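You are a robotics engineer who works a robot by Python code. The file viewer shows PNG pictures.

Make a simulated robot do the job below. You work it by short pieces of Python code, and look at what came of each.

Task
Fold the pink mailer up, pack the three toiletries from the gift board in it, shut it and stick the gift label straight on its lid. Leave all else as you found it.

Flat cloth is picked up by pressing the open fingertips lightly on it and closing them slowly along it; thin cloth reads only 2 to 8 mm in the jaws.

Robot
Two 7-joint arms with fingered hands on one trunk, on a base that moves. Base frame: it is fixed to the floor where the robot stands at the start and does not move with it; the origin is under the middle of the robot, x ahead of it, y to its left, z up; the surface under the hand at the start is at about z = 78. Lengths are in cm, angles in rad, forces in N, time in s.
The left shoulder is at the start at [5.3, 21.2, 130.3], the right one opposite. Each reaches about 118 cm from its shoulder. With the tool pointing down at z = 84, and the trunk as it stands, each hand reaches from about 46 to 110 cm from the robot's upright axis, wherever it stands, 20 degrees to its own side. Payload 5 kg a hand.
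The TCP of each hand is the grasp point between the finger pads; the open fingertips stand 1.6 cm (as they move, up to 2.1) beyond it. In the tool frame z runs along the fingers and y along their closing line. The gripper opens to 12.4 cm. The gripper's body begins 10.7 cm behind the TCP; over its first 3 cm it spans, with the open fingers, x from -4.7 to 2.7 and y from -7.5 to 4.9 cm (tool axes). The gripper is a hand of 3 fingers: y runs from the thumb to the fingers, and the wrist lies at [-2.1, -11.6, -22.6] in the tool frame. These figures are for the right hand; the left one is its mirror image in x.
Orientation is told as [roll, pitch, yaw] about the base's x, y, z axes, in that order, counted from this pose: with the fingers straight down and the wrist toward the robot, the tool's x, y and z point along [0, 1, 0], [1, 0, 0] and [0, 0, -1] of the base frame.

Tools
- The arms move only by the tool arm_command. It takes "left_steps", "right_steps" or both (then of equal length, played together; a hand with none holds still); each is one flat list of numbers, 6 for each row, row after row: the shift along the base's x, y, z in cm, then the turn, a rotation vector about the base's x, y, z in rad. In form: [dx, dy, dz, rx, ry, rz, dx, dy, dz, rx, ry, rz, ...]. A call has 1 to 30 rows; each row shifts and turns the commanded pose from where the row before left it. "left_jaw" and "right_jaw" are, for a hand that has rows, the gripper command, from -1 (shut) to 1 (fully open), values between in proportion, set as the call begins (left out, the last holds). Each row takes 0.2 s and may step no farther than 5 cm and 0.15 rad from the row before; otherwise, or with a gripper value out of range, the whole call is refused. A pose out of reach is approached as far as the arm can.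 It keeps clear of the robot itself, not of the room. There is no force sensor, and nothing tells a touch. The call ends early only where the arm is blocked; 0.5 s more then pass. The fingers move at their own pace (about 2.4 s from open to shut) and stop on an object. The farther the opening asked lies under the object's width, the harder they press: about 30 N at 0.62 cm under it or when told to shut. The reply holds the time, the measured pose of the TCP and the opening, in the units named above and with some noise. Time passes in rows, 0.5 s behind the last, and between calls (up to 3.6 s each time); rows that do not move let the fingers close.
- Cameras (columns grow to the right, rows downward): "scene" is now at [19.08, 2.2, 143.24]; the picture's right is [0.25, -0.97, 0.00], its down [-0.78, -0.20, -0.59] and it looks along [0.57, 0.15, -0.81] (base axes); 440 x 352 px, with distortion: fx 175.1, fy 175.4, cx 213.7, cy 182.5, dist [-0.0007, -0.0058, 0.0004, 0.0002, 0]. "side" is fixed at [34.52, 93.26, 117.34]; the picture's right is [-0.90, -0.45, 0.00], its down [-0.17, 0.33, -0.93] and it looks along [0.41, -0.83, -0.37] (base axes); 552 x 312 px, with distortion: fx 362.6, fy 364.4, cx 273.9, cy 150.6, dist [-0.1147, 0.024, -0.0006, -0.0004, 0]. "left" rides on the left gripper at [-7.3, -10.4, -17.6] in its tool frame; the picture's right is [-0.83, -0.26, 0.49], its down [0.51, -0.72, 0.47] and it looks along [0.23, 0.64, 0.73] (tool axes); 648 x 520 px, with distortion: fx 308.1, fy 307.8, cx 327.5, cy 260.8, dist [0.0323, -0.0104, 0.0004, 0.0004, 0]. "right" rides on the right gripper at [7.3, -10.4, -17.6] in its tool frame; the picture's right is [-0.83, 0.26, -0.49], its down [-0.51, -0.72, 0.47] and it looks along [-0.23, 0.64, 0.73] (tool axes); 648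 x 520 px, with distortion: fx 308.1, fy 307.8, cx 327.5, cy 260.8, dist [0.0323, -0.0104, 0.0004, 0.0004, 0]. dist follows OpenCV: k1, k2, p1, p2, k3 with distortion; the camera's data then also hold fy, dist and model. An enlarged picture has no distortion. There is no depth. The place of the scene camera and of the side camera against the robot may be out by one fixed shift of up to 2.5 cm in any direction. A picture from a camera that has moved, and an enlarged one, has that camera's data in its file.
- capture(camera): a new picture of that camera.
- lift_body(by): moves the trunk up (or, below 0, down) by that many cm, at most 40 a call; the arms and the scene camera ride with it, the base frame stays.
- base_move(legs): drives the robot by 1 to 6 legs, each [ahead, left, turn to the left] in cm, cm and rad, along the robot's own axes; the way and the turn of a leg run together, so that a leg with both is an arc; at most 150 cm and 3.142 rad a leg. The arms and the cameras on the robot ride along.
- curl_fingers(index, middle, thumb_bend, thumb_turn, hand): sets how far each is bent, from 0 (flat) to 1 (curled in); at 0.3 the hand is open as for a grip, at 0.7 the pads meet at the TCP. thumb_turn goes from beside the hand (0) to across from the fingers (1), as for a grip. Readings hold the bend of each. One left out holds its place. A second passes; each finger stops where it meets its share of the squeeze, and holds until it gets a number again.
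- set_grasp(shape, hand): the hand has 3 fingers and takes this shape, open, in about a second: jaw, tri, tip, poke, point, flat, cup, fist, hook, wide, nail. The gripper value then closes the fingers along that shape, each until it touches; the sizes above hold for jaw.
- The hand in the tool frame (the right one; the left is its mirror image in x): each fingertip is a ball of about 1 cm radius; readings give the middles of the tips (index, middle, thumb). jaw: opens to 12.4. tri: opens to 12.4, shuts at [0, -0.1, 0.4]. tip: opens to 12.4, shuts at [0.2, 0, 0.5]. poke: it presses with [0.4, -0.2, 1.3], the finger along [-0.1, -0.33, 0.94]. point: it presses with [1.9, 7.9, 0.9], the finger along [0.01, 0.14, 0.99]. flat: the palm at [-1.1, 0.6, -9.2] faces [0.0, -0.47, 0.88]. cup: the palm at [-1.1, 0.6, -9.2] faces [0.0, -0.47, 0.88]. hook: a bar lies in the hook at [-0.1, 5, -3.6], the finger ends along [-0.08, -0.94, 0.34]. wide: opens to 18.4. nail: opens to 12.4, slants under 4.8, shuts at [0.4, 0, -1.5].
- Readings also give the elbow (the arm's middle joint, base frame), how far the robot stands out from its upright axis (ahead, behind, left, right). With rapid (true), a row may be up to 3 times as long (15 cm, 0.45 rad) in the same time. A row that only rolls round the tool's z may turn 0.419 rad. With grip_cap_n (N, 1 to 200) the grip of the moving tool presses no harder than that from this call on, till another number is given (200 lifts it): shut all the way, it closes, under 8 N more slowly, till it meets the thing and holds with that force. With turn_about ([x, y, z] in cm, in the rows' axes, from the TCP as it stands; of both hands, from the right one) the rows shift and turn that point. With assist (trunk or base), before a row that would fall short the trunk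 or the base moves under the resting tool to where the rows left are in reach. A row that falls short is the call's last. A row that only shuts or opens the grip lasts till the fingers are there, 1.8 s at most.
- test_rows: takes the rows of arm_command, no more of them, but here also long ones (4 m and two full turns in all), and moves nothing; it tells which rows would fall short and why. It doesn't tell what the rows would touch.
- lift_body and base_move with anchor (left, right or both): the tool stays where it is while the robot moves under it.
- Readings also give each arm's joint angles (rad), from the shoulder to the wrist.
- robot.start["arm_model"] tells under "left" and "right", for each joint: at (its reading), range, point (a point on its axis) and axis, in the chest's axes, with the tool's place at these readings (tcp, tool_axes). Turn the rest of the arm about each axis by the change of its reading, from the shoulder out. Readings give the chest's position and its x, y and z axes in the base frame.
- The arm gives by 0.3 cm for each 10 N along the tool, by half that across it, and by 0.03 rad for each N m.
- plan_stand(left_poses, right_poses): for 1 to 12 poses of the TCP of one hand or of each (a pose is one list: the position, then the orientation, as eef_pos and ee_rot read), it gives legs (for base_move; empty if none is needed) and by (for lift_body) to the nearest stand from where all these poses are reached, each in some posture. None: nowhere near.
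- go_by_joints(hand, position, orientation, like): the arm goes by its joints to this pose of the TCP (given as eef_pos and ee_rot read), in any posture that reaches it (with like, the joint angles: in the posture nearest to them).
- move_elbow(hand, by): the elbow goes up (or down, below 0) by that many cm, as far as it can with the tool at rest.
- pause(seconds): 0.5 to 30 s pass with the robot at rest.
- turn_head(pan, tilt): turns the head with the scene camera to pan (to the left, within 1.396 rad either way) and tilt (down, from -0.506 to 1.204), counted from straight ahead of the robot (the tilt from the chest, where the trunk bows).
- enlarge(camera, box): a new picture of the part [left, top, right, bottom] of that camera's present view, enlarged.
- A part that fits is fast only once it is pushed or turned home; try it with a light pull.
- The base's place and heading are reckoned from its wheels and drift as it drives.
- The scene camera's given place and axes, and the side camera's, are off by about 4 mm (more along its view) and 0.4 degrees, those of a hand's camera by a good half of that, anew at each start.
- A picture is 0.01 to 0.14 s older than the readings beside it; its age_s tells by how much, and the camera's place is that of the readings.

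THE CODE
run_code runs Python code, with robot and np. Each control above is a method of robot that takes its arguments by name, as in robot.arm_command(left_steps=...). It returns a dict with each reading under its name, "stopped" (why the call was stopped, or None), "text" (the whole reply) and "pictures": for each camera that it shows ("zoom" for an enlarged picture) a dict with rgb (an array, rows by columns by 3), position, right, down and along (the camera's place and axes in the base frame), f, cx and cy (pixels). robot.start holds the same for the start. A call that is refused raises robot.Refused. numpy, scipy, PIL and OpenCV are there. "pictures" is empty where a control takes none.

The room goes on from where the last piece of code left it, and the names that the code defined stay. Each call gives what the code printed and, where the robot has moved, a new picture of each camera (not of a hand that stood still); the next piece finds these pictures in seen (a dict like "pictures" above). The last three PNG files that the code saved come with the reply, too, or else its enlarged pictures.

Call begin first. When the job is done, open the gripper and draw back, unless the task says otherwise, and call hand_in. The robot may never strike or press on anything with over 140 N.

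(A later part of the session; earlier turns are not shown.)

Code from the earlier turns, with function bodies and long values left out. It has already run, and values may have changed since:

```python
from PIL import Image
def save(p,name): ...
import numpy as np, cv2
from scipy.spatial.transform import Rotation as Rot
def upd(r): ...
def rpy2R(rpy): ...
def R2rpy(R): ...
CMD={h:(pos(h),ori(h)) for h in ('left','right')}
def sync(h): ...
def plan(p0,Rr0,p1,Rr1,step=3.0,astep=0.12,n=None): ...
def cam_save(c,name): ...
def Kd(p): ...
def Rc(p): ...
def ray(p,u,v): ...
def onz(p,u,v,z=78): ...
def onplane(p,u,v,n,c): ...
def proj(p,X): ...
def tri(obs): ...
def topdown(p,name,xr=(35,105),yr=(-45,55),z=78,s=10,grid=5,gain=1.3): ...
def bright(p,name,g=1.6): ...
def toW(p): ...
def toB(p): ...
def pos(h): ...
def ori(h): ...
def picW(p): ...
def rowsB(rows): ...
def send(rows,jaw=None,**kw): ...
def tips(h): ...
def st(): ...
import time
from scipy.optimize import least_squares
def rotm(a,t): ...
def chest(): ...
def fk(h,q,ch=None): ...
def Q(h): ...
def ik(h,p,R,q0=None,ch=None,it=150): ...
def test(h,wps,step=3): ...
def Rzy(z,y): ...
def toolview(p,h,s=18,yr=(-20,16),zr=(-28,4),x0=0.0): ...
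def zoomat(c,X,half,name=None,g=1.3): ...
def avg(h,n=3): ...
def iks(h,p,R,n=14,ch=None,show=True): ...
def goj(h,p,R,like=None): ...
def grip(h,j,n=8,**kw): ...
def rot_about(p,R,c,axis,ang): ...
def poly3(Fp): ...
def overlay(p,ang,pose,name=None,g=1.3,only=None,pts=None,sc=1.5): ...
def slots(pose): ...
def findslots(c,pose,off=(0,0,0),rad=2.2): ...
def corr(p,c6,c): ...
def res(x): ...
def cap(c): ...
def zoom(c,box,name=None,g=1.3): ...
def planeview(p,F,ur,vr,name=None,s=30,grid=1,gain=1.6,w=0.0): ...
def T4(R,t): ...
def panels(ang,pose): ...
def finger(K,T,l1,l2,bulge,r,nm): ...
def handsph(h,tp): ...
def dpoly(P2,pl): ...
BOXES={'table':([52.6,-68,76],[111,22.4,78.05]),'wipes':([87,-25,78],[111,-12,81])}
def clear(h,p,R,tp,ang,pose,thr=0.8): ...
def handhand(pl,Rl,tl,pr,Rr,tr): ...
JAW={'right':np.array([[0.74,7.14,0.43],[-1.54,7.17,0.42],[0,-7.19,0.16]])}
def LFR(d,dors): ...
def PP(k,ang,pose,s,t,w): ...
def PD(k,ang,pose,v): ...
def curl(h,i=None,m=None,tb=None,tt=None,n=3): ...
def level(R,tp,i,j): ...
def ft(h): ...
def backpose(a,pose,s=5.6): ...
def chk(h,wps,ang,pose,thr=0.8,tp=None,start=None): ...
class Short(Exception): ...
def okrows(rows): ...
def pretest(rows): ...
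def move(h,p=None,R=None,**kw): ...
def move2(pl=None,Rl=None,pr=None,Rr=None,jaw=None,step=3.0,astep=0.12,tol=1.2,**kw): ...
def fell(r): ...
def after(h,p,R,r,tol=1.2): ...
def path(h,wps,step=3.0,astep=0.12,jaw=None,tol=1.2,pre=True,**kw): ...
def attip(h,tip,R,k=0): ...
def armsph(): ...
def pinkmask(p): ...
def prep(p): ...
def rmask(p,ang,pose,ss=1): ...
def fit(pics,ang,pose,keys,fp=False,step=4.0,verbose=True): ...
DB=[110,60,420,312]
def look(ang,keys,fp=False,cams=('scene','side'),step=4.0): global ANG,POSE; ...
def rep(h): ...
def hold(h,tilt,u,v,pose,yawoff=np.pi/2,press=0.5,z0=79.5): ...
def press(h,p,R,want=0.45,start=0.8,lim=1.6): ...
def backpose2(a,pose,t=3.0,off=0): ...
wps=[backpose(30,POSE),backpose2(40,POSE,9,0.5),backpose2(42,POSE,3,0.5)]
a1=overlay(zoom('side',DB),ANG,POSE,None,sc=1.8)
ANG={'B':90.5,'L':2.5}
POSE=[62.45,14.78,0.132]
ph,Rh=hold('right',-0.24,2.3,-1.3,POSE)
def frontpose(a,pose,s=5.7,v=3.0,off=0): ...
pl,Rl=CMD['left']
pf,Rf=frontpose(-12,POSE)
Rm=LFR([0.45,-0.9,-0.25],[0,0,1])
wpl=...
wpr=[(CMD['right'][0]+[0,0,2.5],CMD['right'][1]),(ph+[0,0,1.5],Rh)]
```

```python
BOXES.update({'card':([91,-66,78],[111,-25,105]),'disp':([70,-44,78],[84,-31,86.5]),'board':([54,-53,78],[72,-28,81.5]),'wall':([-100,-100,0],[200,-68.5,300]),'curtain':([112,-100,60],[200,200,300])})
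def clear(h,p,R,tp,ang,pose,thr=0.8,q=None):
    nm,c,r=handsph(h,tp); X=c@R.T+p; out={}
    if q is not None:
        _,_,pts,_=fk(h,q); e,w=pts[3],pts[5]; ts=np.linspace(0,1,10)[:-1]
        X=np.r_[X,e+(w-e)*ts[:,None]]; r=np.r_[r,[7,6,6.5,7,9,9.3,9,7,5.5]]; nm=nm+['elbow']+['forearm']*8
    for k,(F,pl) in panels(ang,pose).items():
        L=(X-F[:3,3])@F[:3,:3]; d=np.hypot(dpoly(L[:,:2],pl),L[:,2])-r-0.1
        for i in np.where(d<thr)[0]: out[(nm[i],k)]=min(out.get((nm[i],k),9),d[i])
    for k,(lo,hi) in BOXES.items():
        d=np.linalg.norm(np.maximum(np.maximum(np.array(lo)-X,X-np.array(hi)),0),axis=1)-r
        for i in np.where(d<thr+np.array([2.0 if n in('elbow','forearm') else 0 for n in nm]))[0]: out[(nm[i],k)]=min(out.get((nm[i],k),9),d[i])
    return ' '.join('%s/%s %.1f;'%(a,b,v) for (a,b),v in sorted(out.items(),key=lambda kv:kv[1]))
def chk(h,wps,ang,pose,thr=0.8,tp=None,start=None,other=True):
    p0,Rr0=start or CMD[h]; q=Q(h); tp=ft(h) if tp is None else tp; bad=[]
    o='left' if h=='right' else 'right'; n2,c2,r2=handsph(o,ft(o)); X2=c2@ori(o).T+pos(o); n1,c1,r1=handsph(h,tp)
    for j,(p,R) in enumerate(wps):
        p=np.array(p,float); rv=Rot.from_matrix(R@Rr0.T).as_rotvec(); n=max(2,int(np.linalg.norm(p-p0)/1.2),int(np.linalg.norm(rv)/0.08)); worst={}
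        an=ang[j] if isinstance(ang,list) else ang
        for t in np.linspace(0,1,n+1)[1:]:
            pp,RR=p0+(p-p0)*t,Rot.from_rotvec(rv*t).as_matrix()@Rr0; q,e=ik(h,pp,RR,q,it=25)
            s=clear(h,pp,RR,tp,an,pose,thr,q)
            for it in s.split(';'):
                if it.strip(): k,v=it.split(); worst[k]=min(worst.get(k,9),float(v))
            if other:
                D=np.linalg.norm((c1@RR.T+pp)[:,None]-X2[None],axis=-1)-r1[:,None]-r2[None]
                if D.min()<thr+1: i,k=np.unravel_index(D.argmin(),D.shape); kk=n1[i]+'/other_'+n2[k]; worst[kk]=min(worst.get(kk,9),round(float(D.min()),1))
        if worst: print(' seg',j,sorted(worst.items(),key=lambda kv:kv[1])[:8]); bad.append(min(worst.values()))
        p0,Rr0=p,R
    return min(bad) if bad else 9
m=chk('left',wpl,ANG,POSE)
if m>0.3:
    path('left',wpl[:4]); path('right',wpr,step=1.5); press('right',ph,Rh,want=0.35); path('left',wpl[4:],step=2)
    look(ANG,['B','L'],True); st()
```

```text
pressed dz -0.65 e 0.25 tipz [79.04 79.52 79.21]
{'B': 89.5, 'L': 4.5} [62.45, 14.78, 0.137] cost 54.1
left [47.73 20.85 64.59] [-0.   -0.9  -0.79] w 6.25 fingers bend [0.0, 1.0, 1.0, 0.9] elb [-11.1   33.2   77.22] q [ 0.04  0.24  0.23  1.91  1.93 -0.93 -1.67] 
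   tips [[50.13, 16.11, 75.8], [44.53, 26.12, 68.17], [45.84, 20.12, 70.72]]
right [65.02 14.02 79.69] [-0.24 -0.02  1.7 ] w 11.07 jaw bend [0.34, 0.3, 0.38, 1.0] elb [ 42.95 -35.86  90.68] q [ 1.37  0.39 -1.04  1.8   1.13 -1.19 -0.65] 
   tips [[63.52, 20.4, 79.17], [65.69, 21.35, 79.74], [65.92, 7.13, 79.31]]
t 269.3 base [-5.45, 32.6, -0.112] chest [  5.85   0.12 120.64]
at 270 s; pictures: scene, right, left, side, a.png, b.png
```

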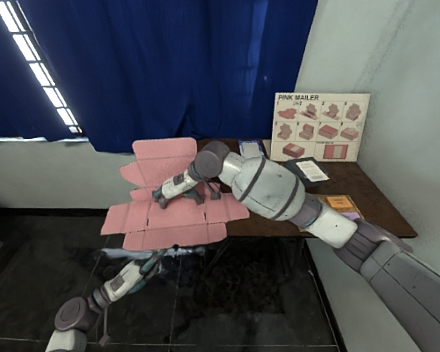

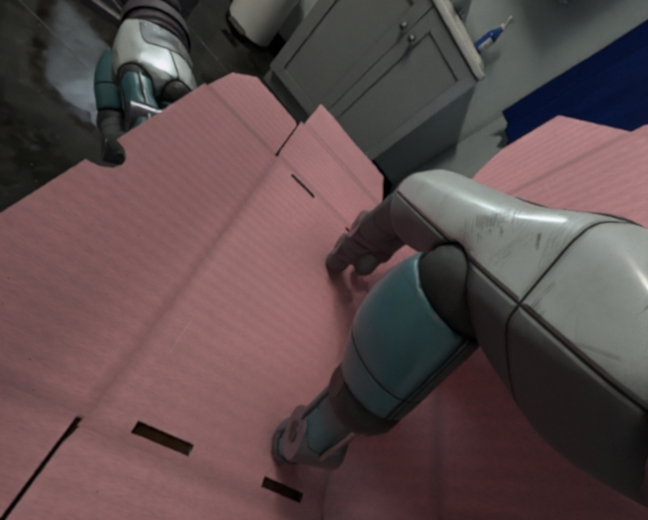

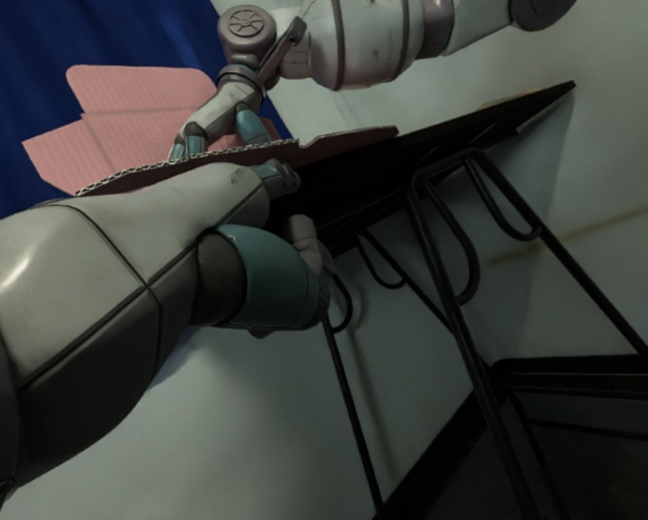

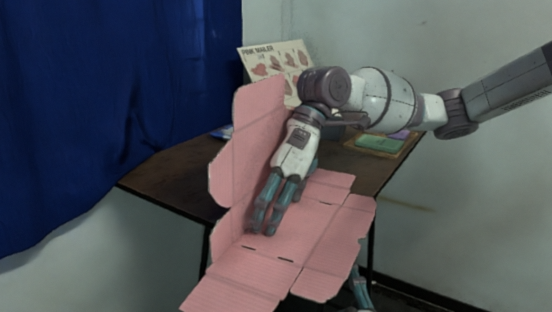

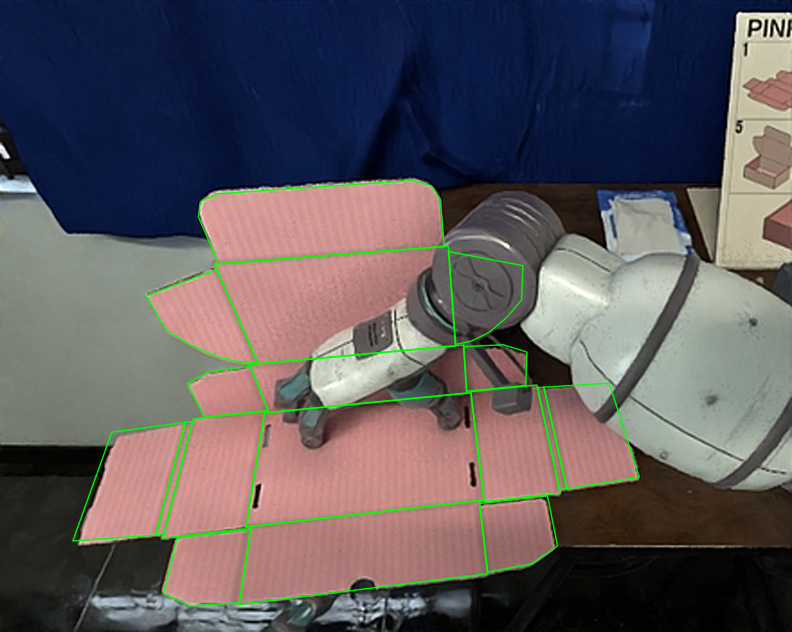

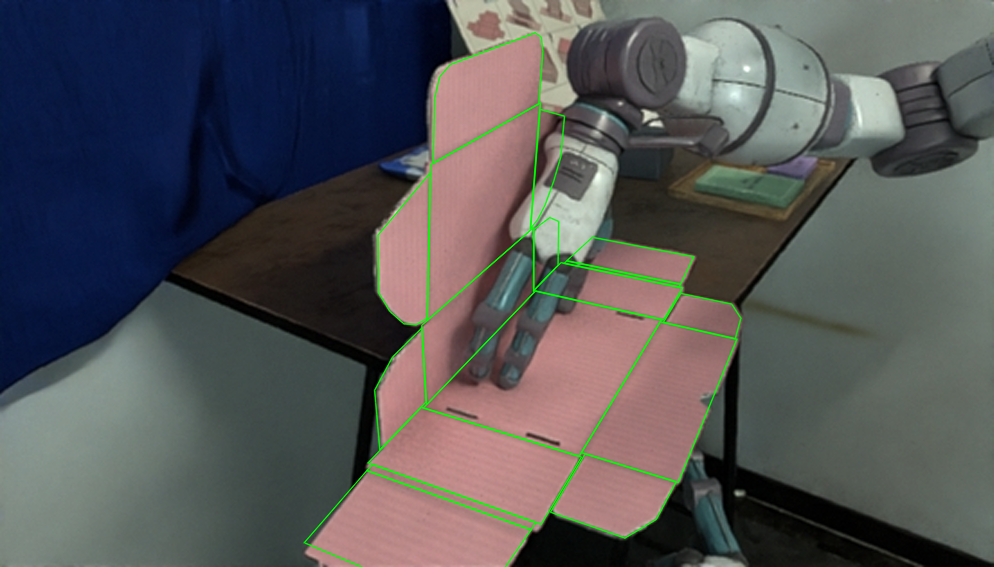

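```python
path('left',[frontpose(a,POSE) for a in list(range(-4,113,8))+[116]],step=1.5)
look({**ANG,'F':114},['F','Sl'],True)
a1=overlay(zoom('side',DB),ANG,POSE,None,sc=1.8)
path('left',[frontpose(a,POSE) for a in range(108,63,-8)],step=1.5)
look({**ANG,'F':85},['F','Sl'],True); Image.fromarray(a1).save('c.png'); rep('right')
```

```text
{'B': 89.5, 'L': 4.5, 'F': 105.0, 'Sl': -4.5} [62.65, 14.78, 0.127] cost 60.7
{'B': 89.5, 'L': 4.5, 'F': 89.5, 'Sl': -3.5} [62.65, 14.78, 0.127] cost 82.3
  e [0.2  0.13 0.57] rot [-0.004, -0.001, 0.0] tipz [79.13 79.86 79.37] [[0.8, 6.13, 0.65], [-1.56, 7.17, 0.5], [0.22, -6.84, 0.2]] chest 120.62
at 281 s; pictures: scene, left, side, a.png, b.png, c.png
```

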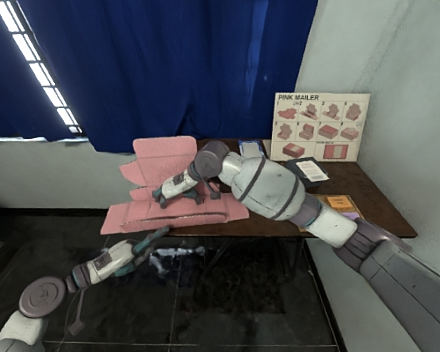

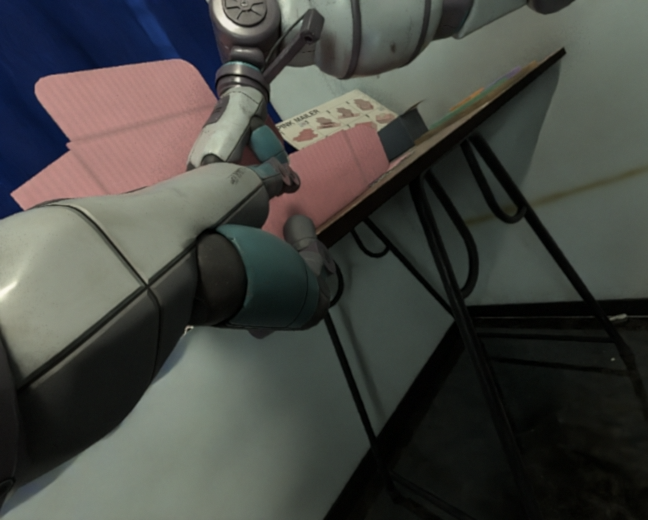

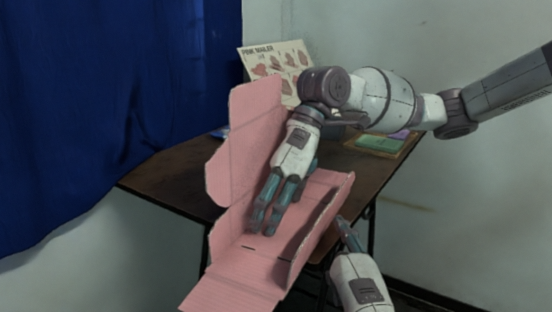

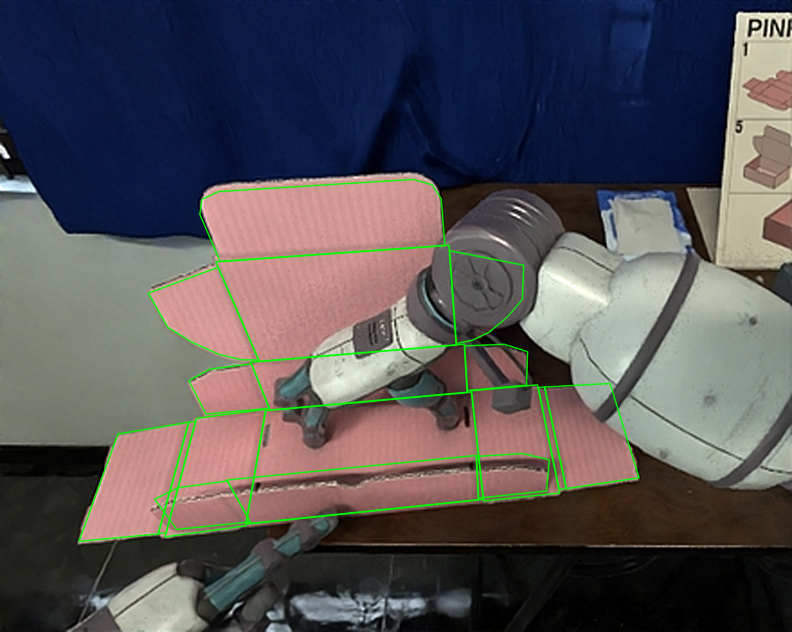

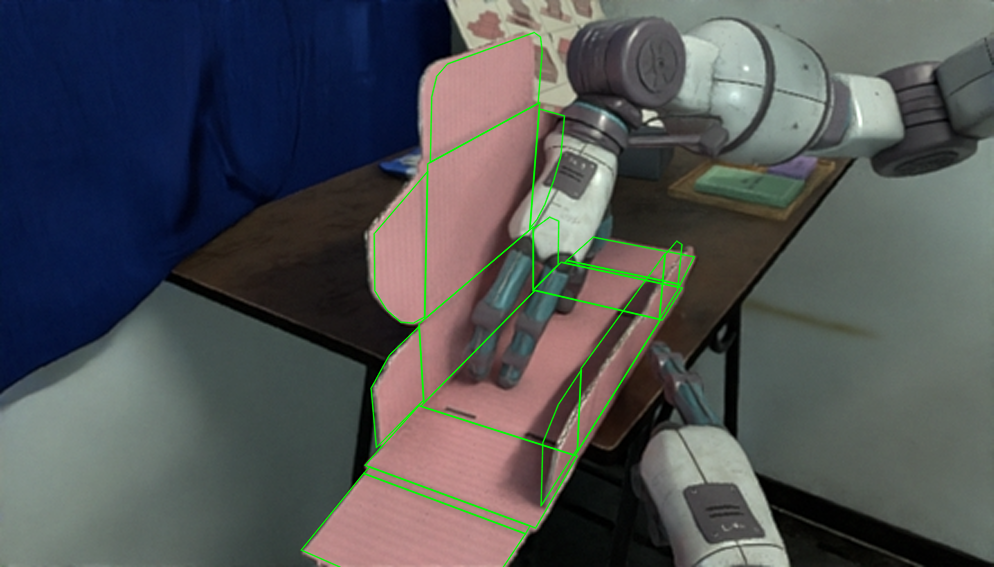

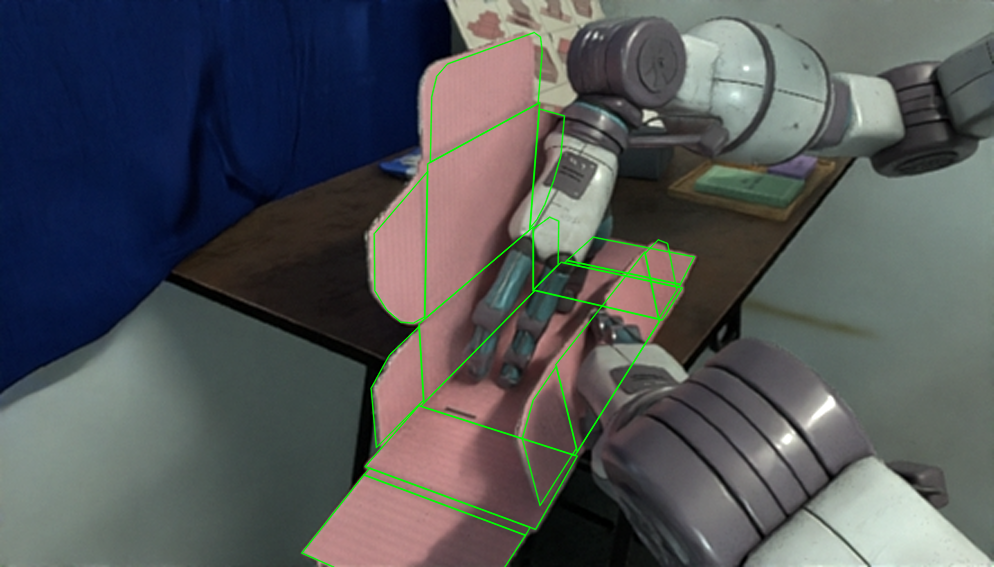

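```python
COLS=[(255,255,0),(0,255,255),(0,255,0),(80,160,255),(255,255,255),(255,128,0),(255,0,255)]
def guides(p,key,angs,name,ang=None,g=1.4,sc=1.6,panel=None):
    ang=ang or ANG; im=np.clip(np.asarray(p['rgb']).astype(float)*g,0,255).astype(np.uint8); im=cv2.resize(im,None,fx=sc,fy=sc,interpolation=cv2.INTER_CUBIC)
    for j,a in enumerate(angs):
        P=poly3(panels({**ang,key:a},POSE)[panel or key]); uv=(proj(p,P)+0.5)*sc-0.5
        for u in uv: cv2.circle(im,(int(round(u[0]*16)),int(round(u[1]*16))),32,COLS[j],-1,cv2.LINE_AA,4)
        cv2.putText(im,str(a),(10+45*j,20),0,0.6,COLS[j],2)
    if name: Image.fromarray(im).save(name)
    return im
def solve(obs,keys,ang=None,pose=None,fp=False):
    # obs: (pic,u,v,panel,s,t)
    ang=dict(ang or ANG); pose=list(pose or POSE)
    def f(x):
        a={**ang,**dict(zip(keys,x))}; po=list(x[len(keys):]) if fp else pose; r=[]
        for p,u,v,k,s,t in obs:
            X=PP(k,a,po,s,t,0); r+=list((proj(p,X)-[u,v])*np.linalg.norm(X-p['position'])/p['f'])
        return r
    so=least_squares(f,[ang.get(k,0) for k in keys]+(pose[:3] if fp else [])); a={**ang,**dict(zip(keys,map(float,so.x)))}
    print({k:round(a[k],1) for k in keys},so.x[len(keys):].round(3).tolist(),'res',np.round(so.fun,2)); return a,([float(v) for v in so.x[len(keys):]] if fp else pose)
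path('left',[frontpose(a,POSE) for a in list(range(76,125,8))+[127]],step=1.5)
z=zoomat('side',PP('base',{},POSE,-4,8,3),70); guides(z,'F',[110,115,120,125],'a.png')
path('left',[frontpose(a,POSE) for a in range(119,70,-8)],step=1.5)
z=zoomat('side',PP('base',{},POSE,-4,8,3),70); guides(z,'F',[80,85,90,95],'b.png')
z=zoomat('right',PP('base',{},POSE,-6,2,4),250); guides(z,'F',[80,85,90,95],'c.png',sc=1.4)
```

```text
at 290 s; pictures: scene, left, side, a.png, b.png, c.png
```

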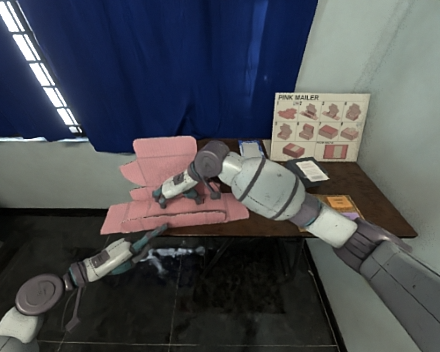

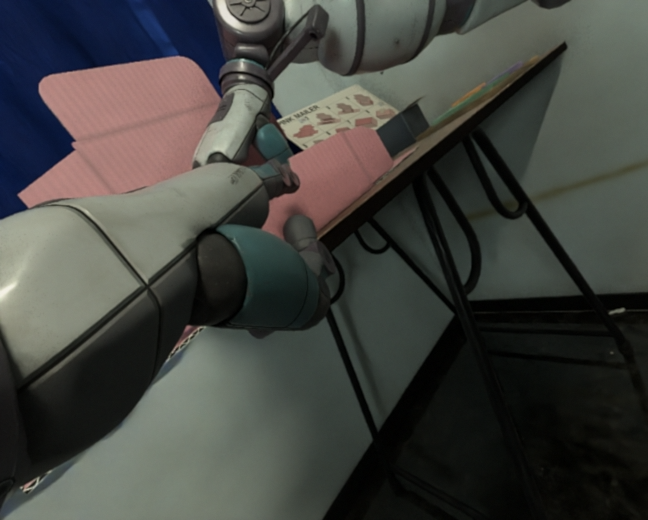

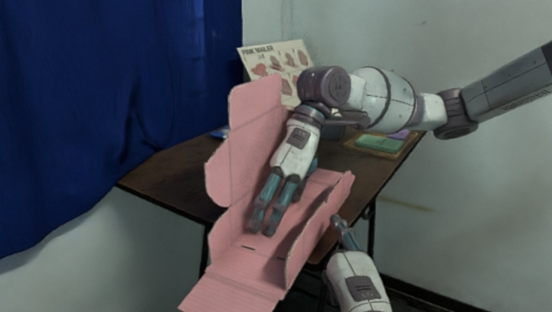

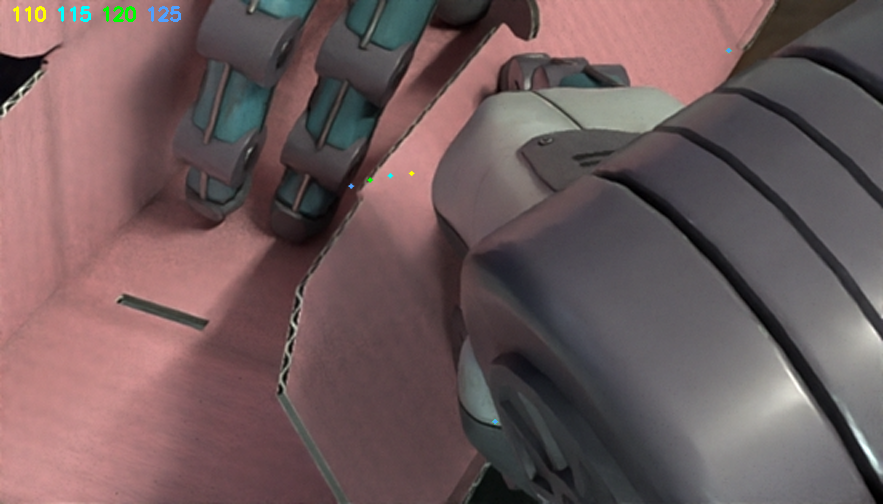

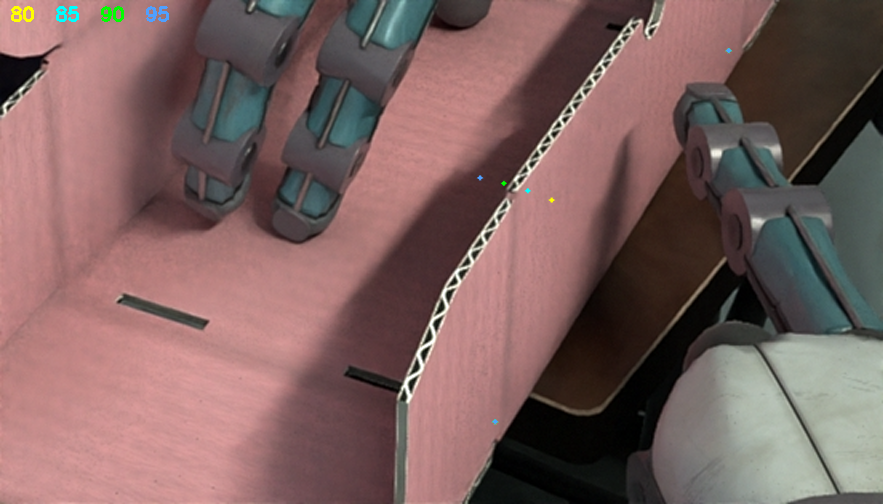

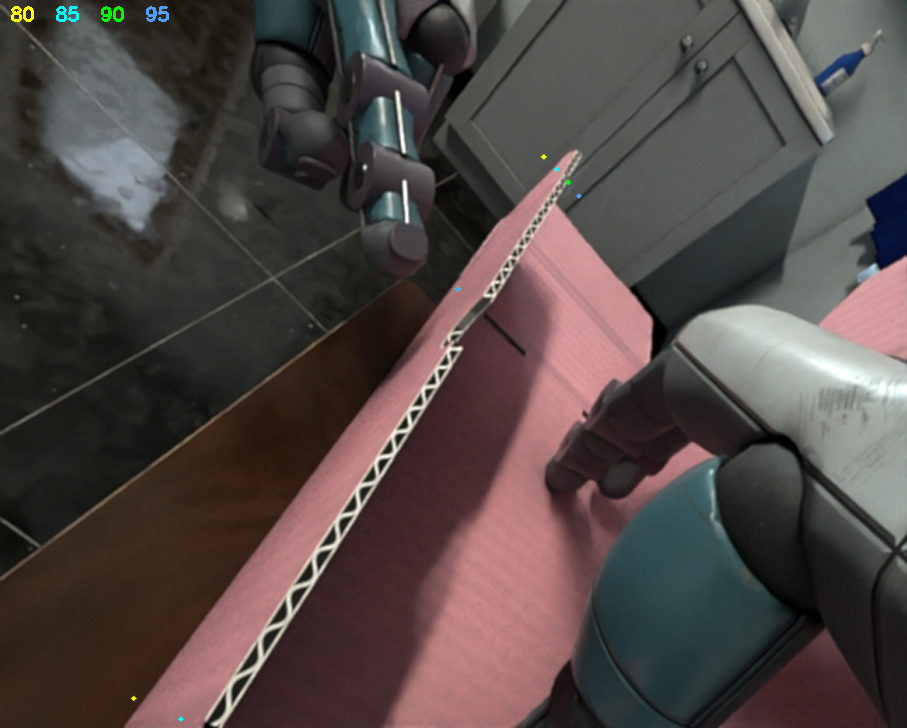

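```python
ANG={'B':88.5,'L':3.5,'F':88.3,'Sl':-3}; POSE=[62.65,14.78,0.127]
def Rz(a): return rotm([0,0,1],a)
def earpose(h,k,a,ang,pose,s=5.0,hh=2.6,off=0):
    side=1 if k[1]=='l' else -1; sg=side if k[0]=='F' else -side
    tip=PP(k,{**ang,k:a},pose,s,sg*hh,-1.1-off)
    if k[0]=='F': du=np.interp(a,[0,125],[0.45,0.1]); dz=-0.75
    else: du=np.interp(a,[0,60,125],[-0.25,-0.05,0.15]); dz=-0.75
    d=Rz(pose[2])@np.array([du,-side*0.75,dz])
    return attip(h,tip,LFR(d,[0,0,1]))
ph,Rh=hold('right',-0.15,0.3,-5.5,POSE)
wpr=[(CMD['right'][0]+[0,0,2.2],CMD['right'][1]),(ph+[0,0,1.5],Rh)]; chk('right',wpr,ANG,POSE)
for k in('Fl','Bl'):
  for a in(-5,0,30,60,90,110,128): p,R=earpose('left',k,a,ANG,POSE); q,e=ik('left',p,R); print(k,a,round(e,1),clear('left',p,R,ft('left'),{**ANG,k:max(a,0)},POSE,q=q),'|',clear('right',ph,Rh,JAW['right'],{**ANG,k:max(a,0)},POSE,0.1),handhand(p,R,ft('left'),ph,Rh,JAW['right']))
pl,Rl=CMD['left']; pe,Re=earpose('left','Fl',0,ANG,POSE,off=2)
wpl=[(pl+[-4,3,3],Rl),(pe+[-2,0,5],Re),(pe,Re)]; chk('left',wpl,ANG,POSE)
```

```text
seg 0 [('idx_tip/base', 0.5), ('thb_tip/base', 0.6), ('idx_tip/table', 0.7), ('thb_tip/table', 0.8)]
Fl -5 0.0 idx_tip/Fl 0.4; idx_dist/Fl 0.6; |  ('idx_tip', 'idx_tip', np.float64(13.7))
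Fl 0 0.0 idx_tip/Fl 0.0; idx_dist/Fl 0.2; |  ('idx_tip', 'idx_tip', np.float64(13.6))
Fl 30 0.0 idx_tip/Fl 0.0; idx_dist/Fl 0.4; |  ('idx_tip', 'idx_tip', np.float64(12.5))
Fl 60 0.0 idx_tip/Fl 0.0; idx_dist/Fl 0.5; |  ('idx_tip', 'idx_tip', np.float64(10.5))
Fl 90 0.0 idx_tip/Fl 0.0; idx_dist/Fl 0.5; |  ('idx_tip', 'idx_tip', np.float64(8.0))
Fl 110 0.0 idx_tip/Fl 0.0; idx_dist/Fl 0.5; |  ('idx_tip', 'idx_tip', np.float64(6.2))
Fl 128 0.0 idx_tip/Fl -0.0; idx_dist/Fl 0.4; |  ('idx_tip', 'idx_tip', np.float64(4.9))
Bl -5 0.0 idx_tip/Bl 0.4; idx_dist/Bl 0.6; |  ('idx_tip', 'mid_dist', np.float64(13.0))
Bl 0 0.0 idx_tip/Bl 0.0; idx_dist/Bl 0.2; |  ('idx_tip', 'mid_dist', np.float64(12.9))
Bl 30 0.0 idx_tip/Bl -0.0; idx_dist/Bl 0.4; |  ('idx_tip', 'mid_dist', np.float64(11.9))
Bl 60 0.0 idx_tip/Bl -0.0; idx_dist/Bl 0.5; |  ('idx_tip', 'mid_dist', np.float64(10.1))
Bl 90 0.0 idx_tip/Bl 0.0; idx_dist/Bl 0.5; |  ('idx_tip', 'mid_dist', np.float64(7.7))
Bl 110 0.0 idx_tip/Bl 0.0; idx_dist/Bl 0.5; |  ('idx_tip', 'mid_dist', np.float64(5.9))
Bl 128 0.0 idx_tip/Bl 0.0; idx_dist/Bl 0.4; |  ('idx_tip', 'mid_dist', np.float64(4.4))
at 290 s; pictures: none, as the robot has not moved
```

```python
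path('left',wpl[:2]); path('right',wpr,step=1.5); press('right',ph,Rh,want=0.35); path('left',wpl[2:],step=2)
look(ANG,['B','L'],True)
path('left',[earpose('left','Fl',a,ANG,POSE) for a in list(range(-8,121,8))+[124]],step=1.5)
z=zoomat('scene',PP('base',{},POSE,-3,10,3),37); a1=guides(z,'Fl',[110,115,120,125],None,sc=2)
path('left',[earpose('left','Fl',a,ANG,POSE) for a in range(116,60,-8)],step=1.5)
z=zoomat('scene',PP('base',{},POSE,-3,10,3),37); guides(z,'Fl',[80,85,90,95],'b.png',sc=2); Image.fromarray(a1).save('a.png')
z=zoomat('right',PP('base',{},POSE,-3,10,3),110); guides(z,'Fl',[80,85,90,95],'c.png',sc=1.4)
```

```text
pressed dz -0.65 e 0.41 tipz [79.18 79.44 79.21]
{'B': 91.0, 'L': 0.0, 'F': 88.3, 'Sl': -3} [62.49, 14.78, 0.127] cost 41.2
at 312 s; pictures: scene, right, left, side, b.png, a.png, c.png
```

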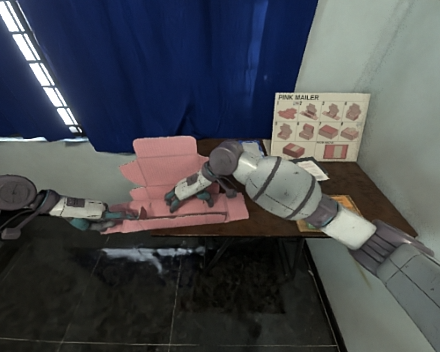

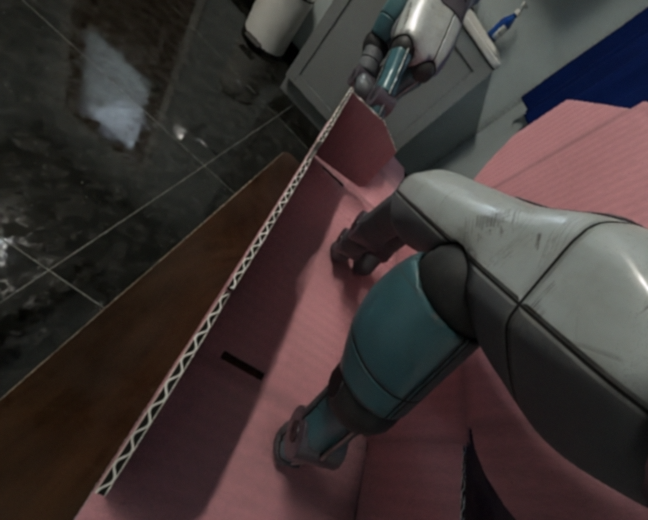

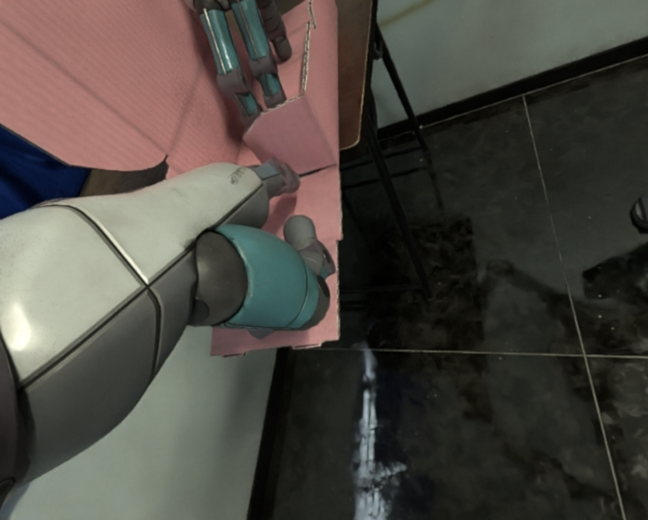

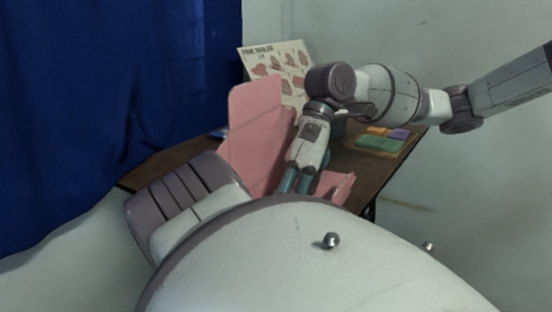

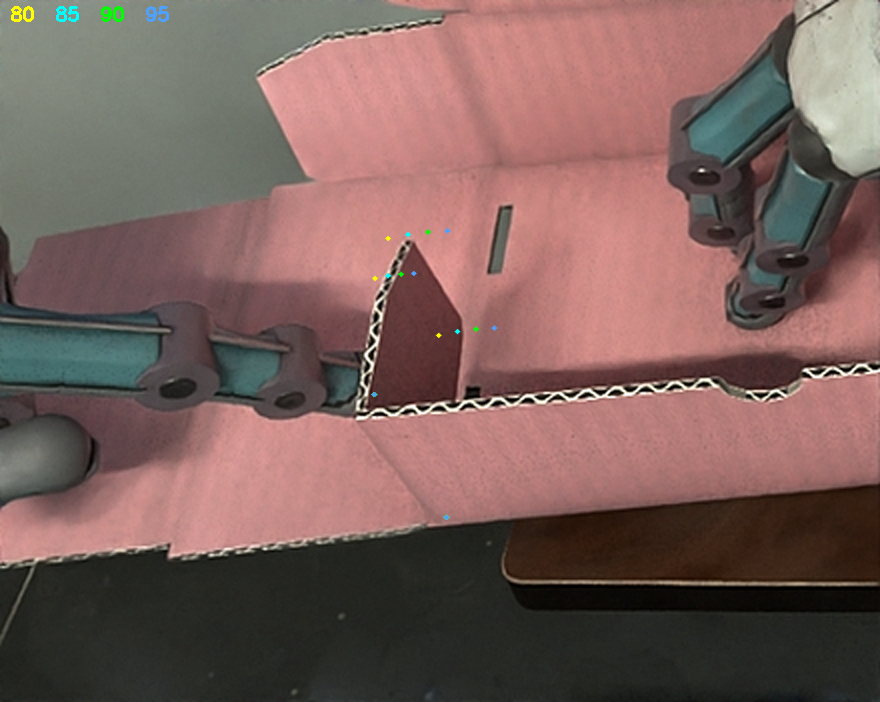

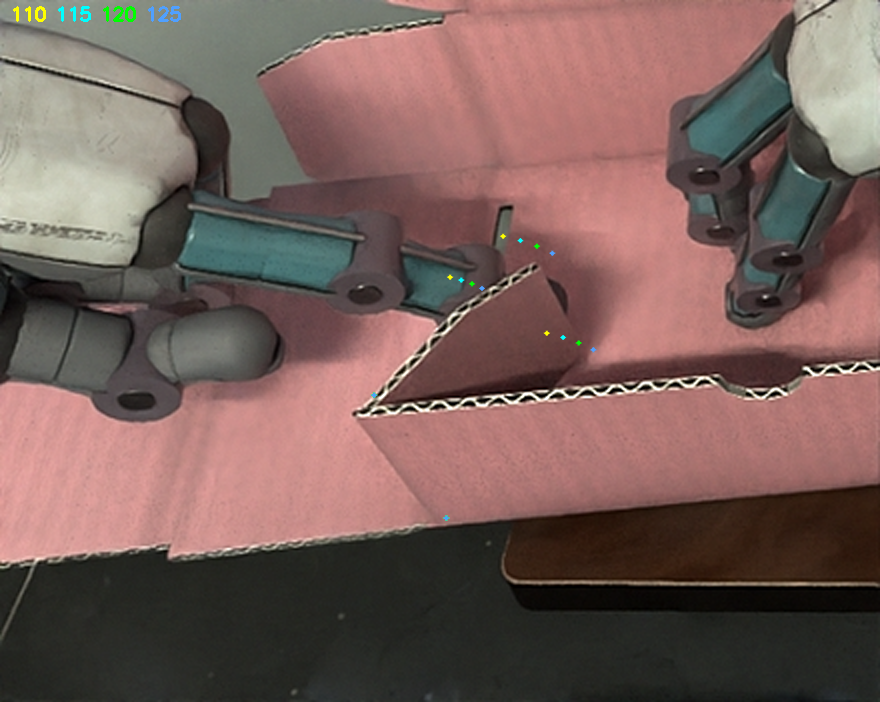

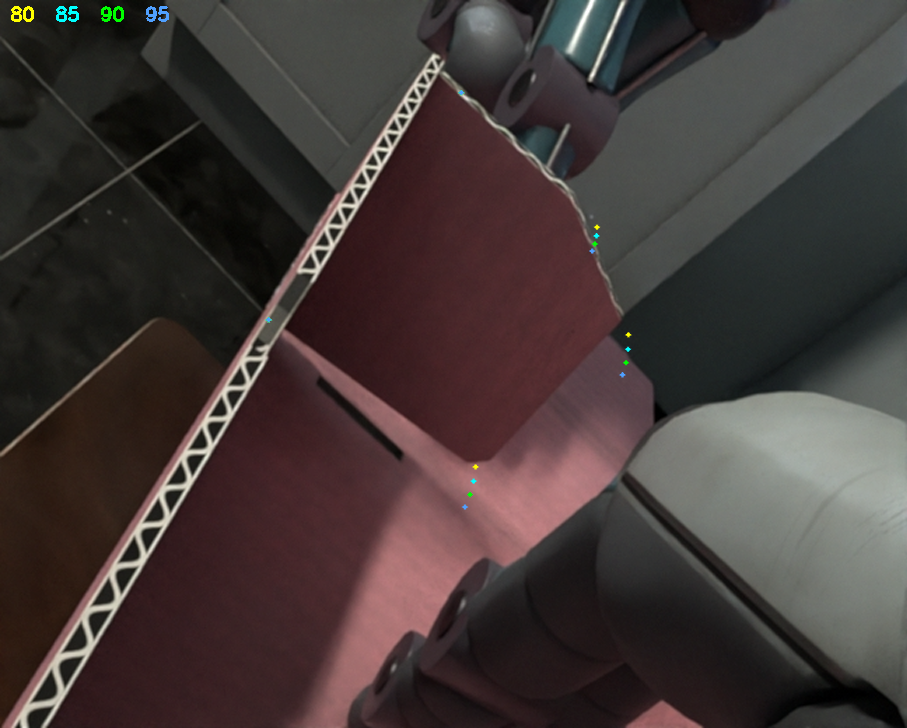

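```python
from scipy.ndimage import distance_transform_edt, map_coordinates
def freeedges(P):
    out=[]
    for k,(F,pl) in P.items():
        if k=='base': continue
        pl=np.array(pl,float); n=len(pl)
        for i in range(n):
            a,b=pl[i],pl[(i+1)%n]
            if a[0]==0 and b[0]==0: continue
            if k in('B','L','F') and abs(a[1]-b[1])<1e-6: continue
            if k in('B','L','Sl','Sr','Pl','Pr') and abs(a[0]-b[0])<1e-6: continue
            m=max(1,int(np.linalg.norm(b-a)/0.7)); ts=(np.arange(m)+0.5)/m; q=a+(b-a)*ts[:,None]
            if k=='F': q=q[abs(q[:,1])>1.3]
            out.append((k,q@F[:3,:2].T+F[:3,3]))
    return out
def visible(p,X,P,sph):
    o=p['position']; D=X-o; L=np.linalg.norm(D,axis=1); vis=np.ones(len(X),bool)
    for k,(F,pl) in P.items():
        n=F[:3,2]; den=D@n; t=((F[:3,3]-o)@n)/np.where(abs(den)<1e-9,1e-9,den); H=o+D*t[:,None]
        c=(t>0)&((1-t)*L>0.35)
        if c.any(): vis[np.where(c)[0][dpoly(((H[c]-F[:3,3])@F[:3,:2]),pl)==0]]=False
    C,r=sph; U=D/L[:,None]; tt=(C-o)@U.T; d2=((C-o)**2).sum(1)[:,None]-tt**2
    vis&=~((d2<(r**2)[:,None])&(tt>4)&(tt<L[None])).any(0); return vis
def fit(pics,ang,pose,keys,fp=False,step=4.0,verbose=True):
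    D=[prep(p) for p in pics]; ang=dict(ang); pose=list(pose); sph=armsph()
    DT=[]
    for p,m,ig in D:
        im=np.asarray(p['rgb']).astype(np.float32); ratio=cv2.GaussianBlur(im[...,0],(0,0),0.7)/(cv2.GaussianBlur(im[...,1],(0,0),0.7)+1)
        DT.append(distance_transform_edt(m&(ratio>1.27)))
    def getvis(a,po):
        P=panels(a,po); X=np.concatenate([x for k,x in freeedges(P)]); return [visible(p,X,P,sph) for p,_,_ in D]
    def cost(a,po):
        c=0; X=np.concatenate([x for k,x in freeedges(panels(a,po))])
        for (p,m,ig),dt,vs in zip(D,DT,V):
            r=rmask(p,a,po); px=np.linalg.norm(p['position']-[po[0],po[1],80])/p['f']; c+=((m&~r).sum()+0.5*(r&~m&~ig).sum())*px**2
            uv=proj(p,X[vs]); d=map_coordinates(dt,[uv[:,1],uv[:,0]],order=1,cval=0)*px; c+=np.minimum(d,1.2).sum()*1.0
        return c
    dirs=[{k:1} for k in keys]+[{a:1,b:-m} for a,b,m in(('B','L',1),('B','L',1.5),('L','T',1),('L','T',2.5),('Sl','Pl',1),('Sl','Pl',2),('Sr','Pr',1),('Sr','Pr',2),('Pl','Il',1),('Pr','Ir',1)) if a in keys and b in keys]
    s=step
    while s>0.4:
        V=getvis(ang,pose); best=cost(ang,pose)
        for rep_ in range(6):
            imp=False
            for d in dirs+([0,1,2] if fp else []):
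                for sg in(1,-1):
                    while True:
                        a=dict(ang);po=list(pose)
                        if isinstance(d,dict):
                            for k,v in d.items(): a[k]=a.get(k,0)+sg*s*v
                        else: po[d]+=sg*s*(0.08 if d<2 else 0.005)
                        c=cost(a,po)
                        if c<best-1e-3: best,ang,pose,imp=c,a,po,True
                        else: break
            if not imp: break
        s/=2
    if verbose: print({k:round(v,1) for k,v in ang.items()},np.round(pose,3).tolist(),'cost',round(best,1))
    return ang,pose
def overlay(p,ang,pose,name=None,g=1.3,only=None,pts=None,sc=1.5):
    im=np.clip(np.asarray(p['rgb']).astype(float)*g,0,255).astype(np.uint8); im=cv2.resize(im,None,fx=sc,fy=sc,interpolation=cv2.INTER_CUBIC); P=panels(ang,pose)
    X=[]
    for k,Fp in P.items():
        Y=poly3(Fp); X+=[np.linspace(Y[i],Y[(i+1)%len(Y)],max(2,int(np.linalg.norm(Y[i]-Y[(i+1)%len(Y)])/0.8))) for i in range(len(Y))]
    X=np.concatenate(X); X=X[visible(p,X,P,(np.zeros((1,3)),np.zeros(1)))]
    for u in (proj(p,X)+0.5)*sc-0.5:
        if abs(u).max()<4000: cv2.circle(im,(int(round(u[0]*16)),int(round(u[1]*16))),18,(0,255,0),-1,cv2.LINE_AA,4)
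    if pts is not None:
        for u in (proj(p,np.array(pts))+0.5)*sc-0.5: cv2.circle(im,(int(u[0]),int(u[1])),3,(255,255,0),1)
    if name: Image.fromarray(im).save(name)
    return im
def look(ang,keys,fp=False,cams=('scene','side'),step=4.0,half=72,hz=8):
    global ANG,POSE
    c0=PP('base',{},POSE,0,0,hz)
    pics=[zoomat(c,c0,half) if c=='scene' else (zoomat(c,c0,half*2) if c=='side' else cap(c)) for c in cams]
    ANG,POSE=fit(pics,ang,POSE,keys,fp,step)
    for p,n in zip(pics,'abc'): overlay(p,ANG,POSE,n+'.png',sc=2 if p['rgb'].shape[1]<500 else 1.5)
    return pics
t0=time.time(); look({**ANG,'Fl':88},['B','L','F','Fl'],True,cams=('scene','right','left')); print(time.time()-t0)
```

```text
{'B': 89.0, 'L': 1.0, 'F': 82.8, 'Sl': -3, 'Fl': 87.0} [62.37, 15.02, 0.114] cost 304.2
25.268883228302002
at 314 s; pictures: a.png, b.png, c.png
```

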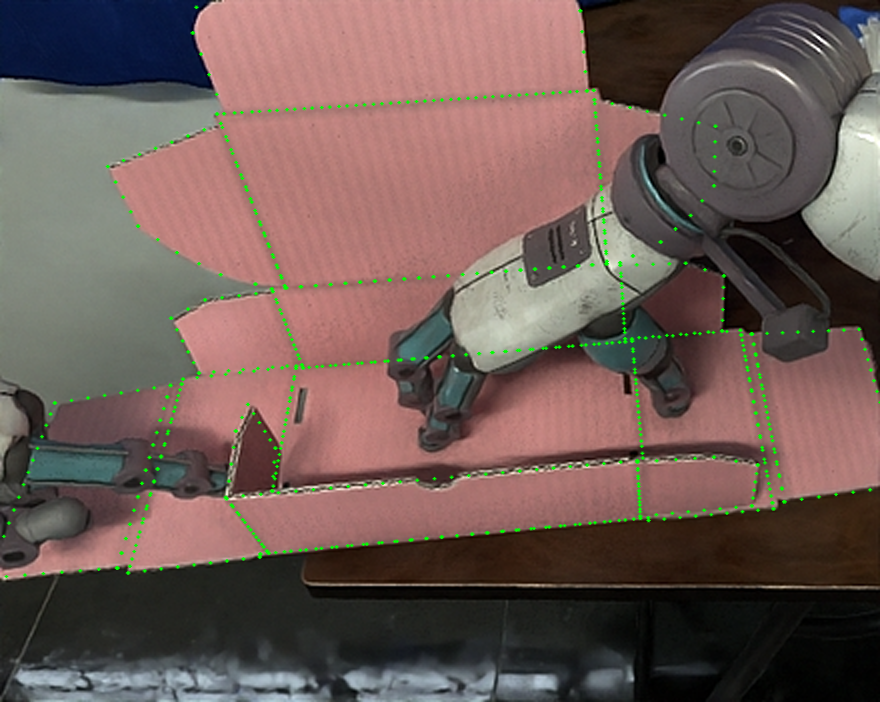

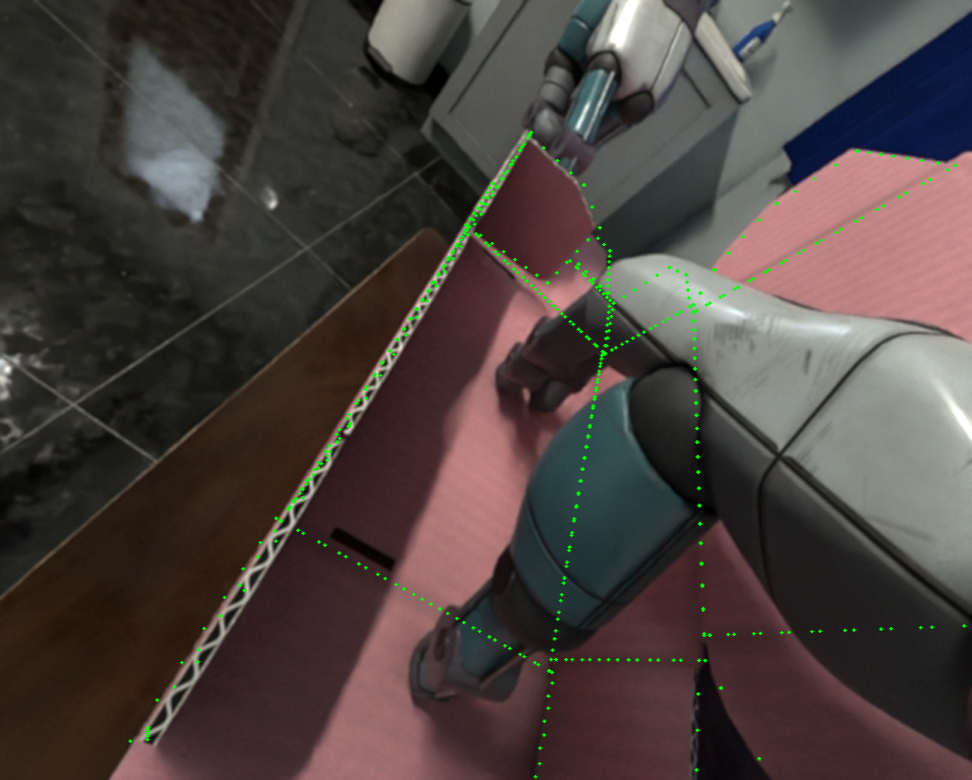

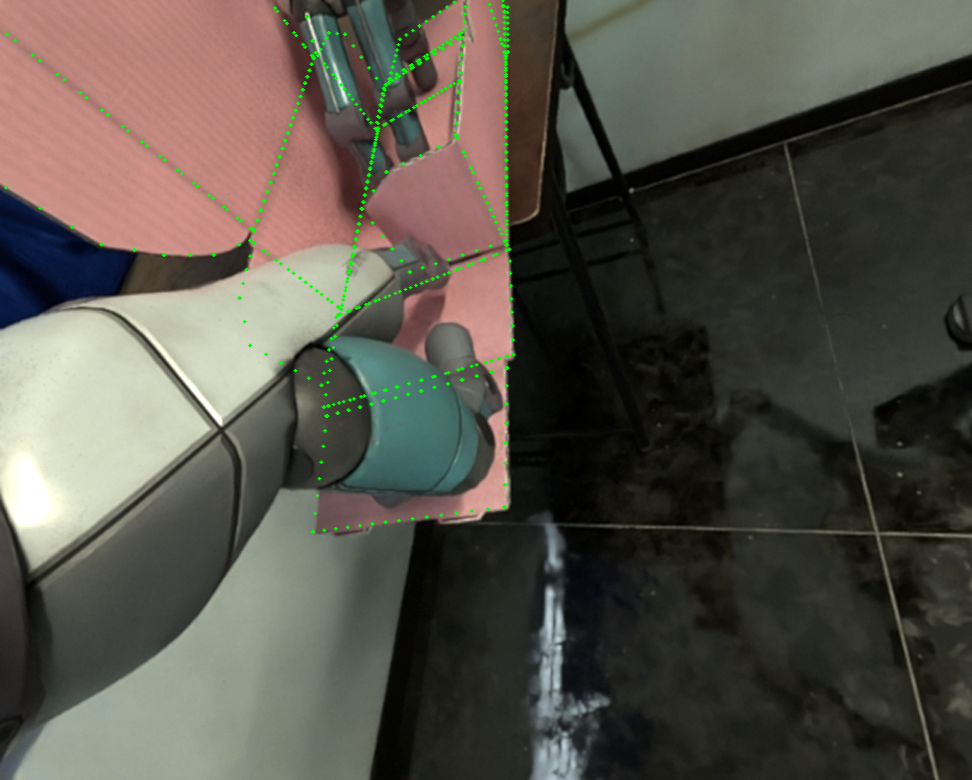

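```python
def bw(u,v,z,pose=None): return PP('base',{},pose or POSE,u,v,z)
pl,Rl=CMD['left']; pe,Re=earpose('left','Bl',0,ANG,POSE,off=1.5)
wpl=[attip('left',bw(-2,21,4),Rl),attip('left',bw(9.5,21,3.5),Re),(pe,Re)]
if chk('left',wpl,ANG,POSE)>0.3:
    path('left',wpl,step=2)
    path('left',[earpose('left','Bl',a,ANG,POSE) for a in list(range(-8,121,8))+[125]],step=1.5)
    z=zoomat('scene',bw(1,10,3),37); a1=guides(z,'Bl',[110,115,120,125],None,sc=2)
    path('left',[earpose('left','Bl',a,ANG,POSE) for a in range(116,60,-8)]+[attip('left',bw(2,20,5),CMD['left'][1])],step=1.5)
    look({**ANG,'Bl':88},['B','L','F','Fl','Bl'],True,cams=('scene','left'),step=2);Image.fromarray(a1).save('c.png')
```

```text
{'B': 79.0, 'L': 3.0, 'F': 82.8, 'Sl': -3, 'Fl': 89.5, 'Bl': 86} [62.37, 15.02, 0.114] cost 96.1
at 330 s; pictures: scene, right, left, side, a.png, b.png, c.png
```

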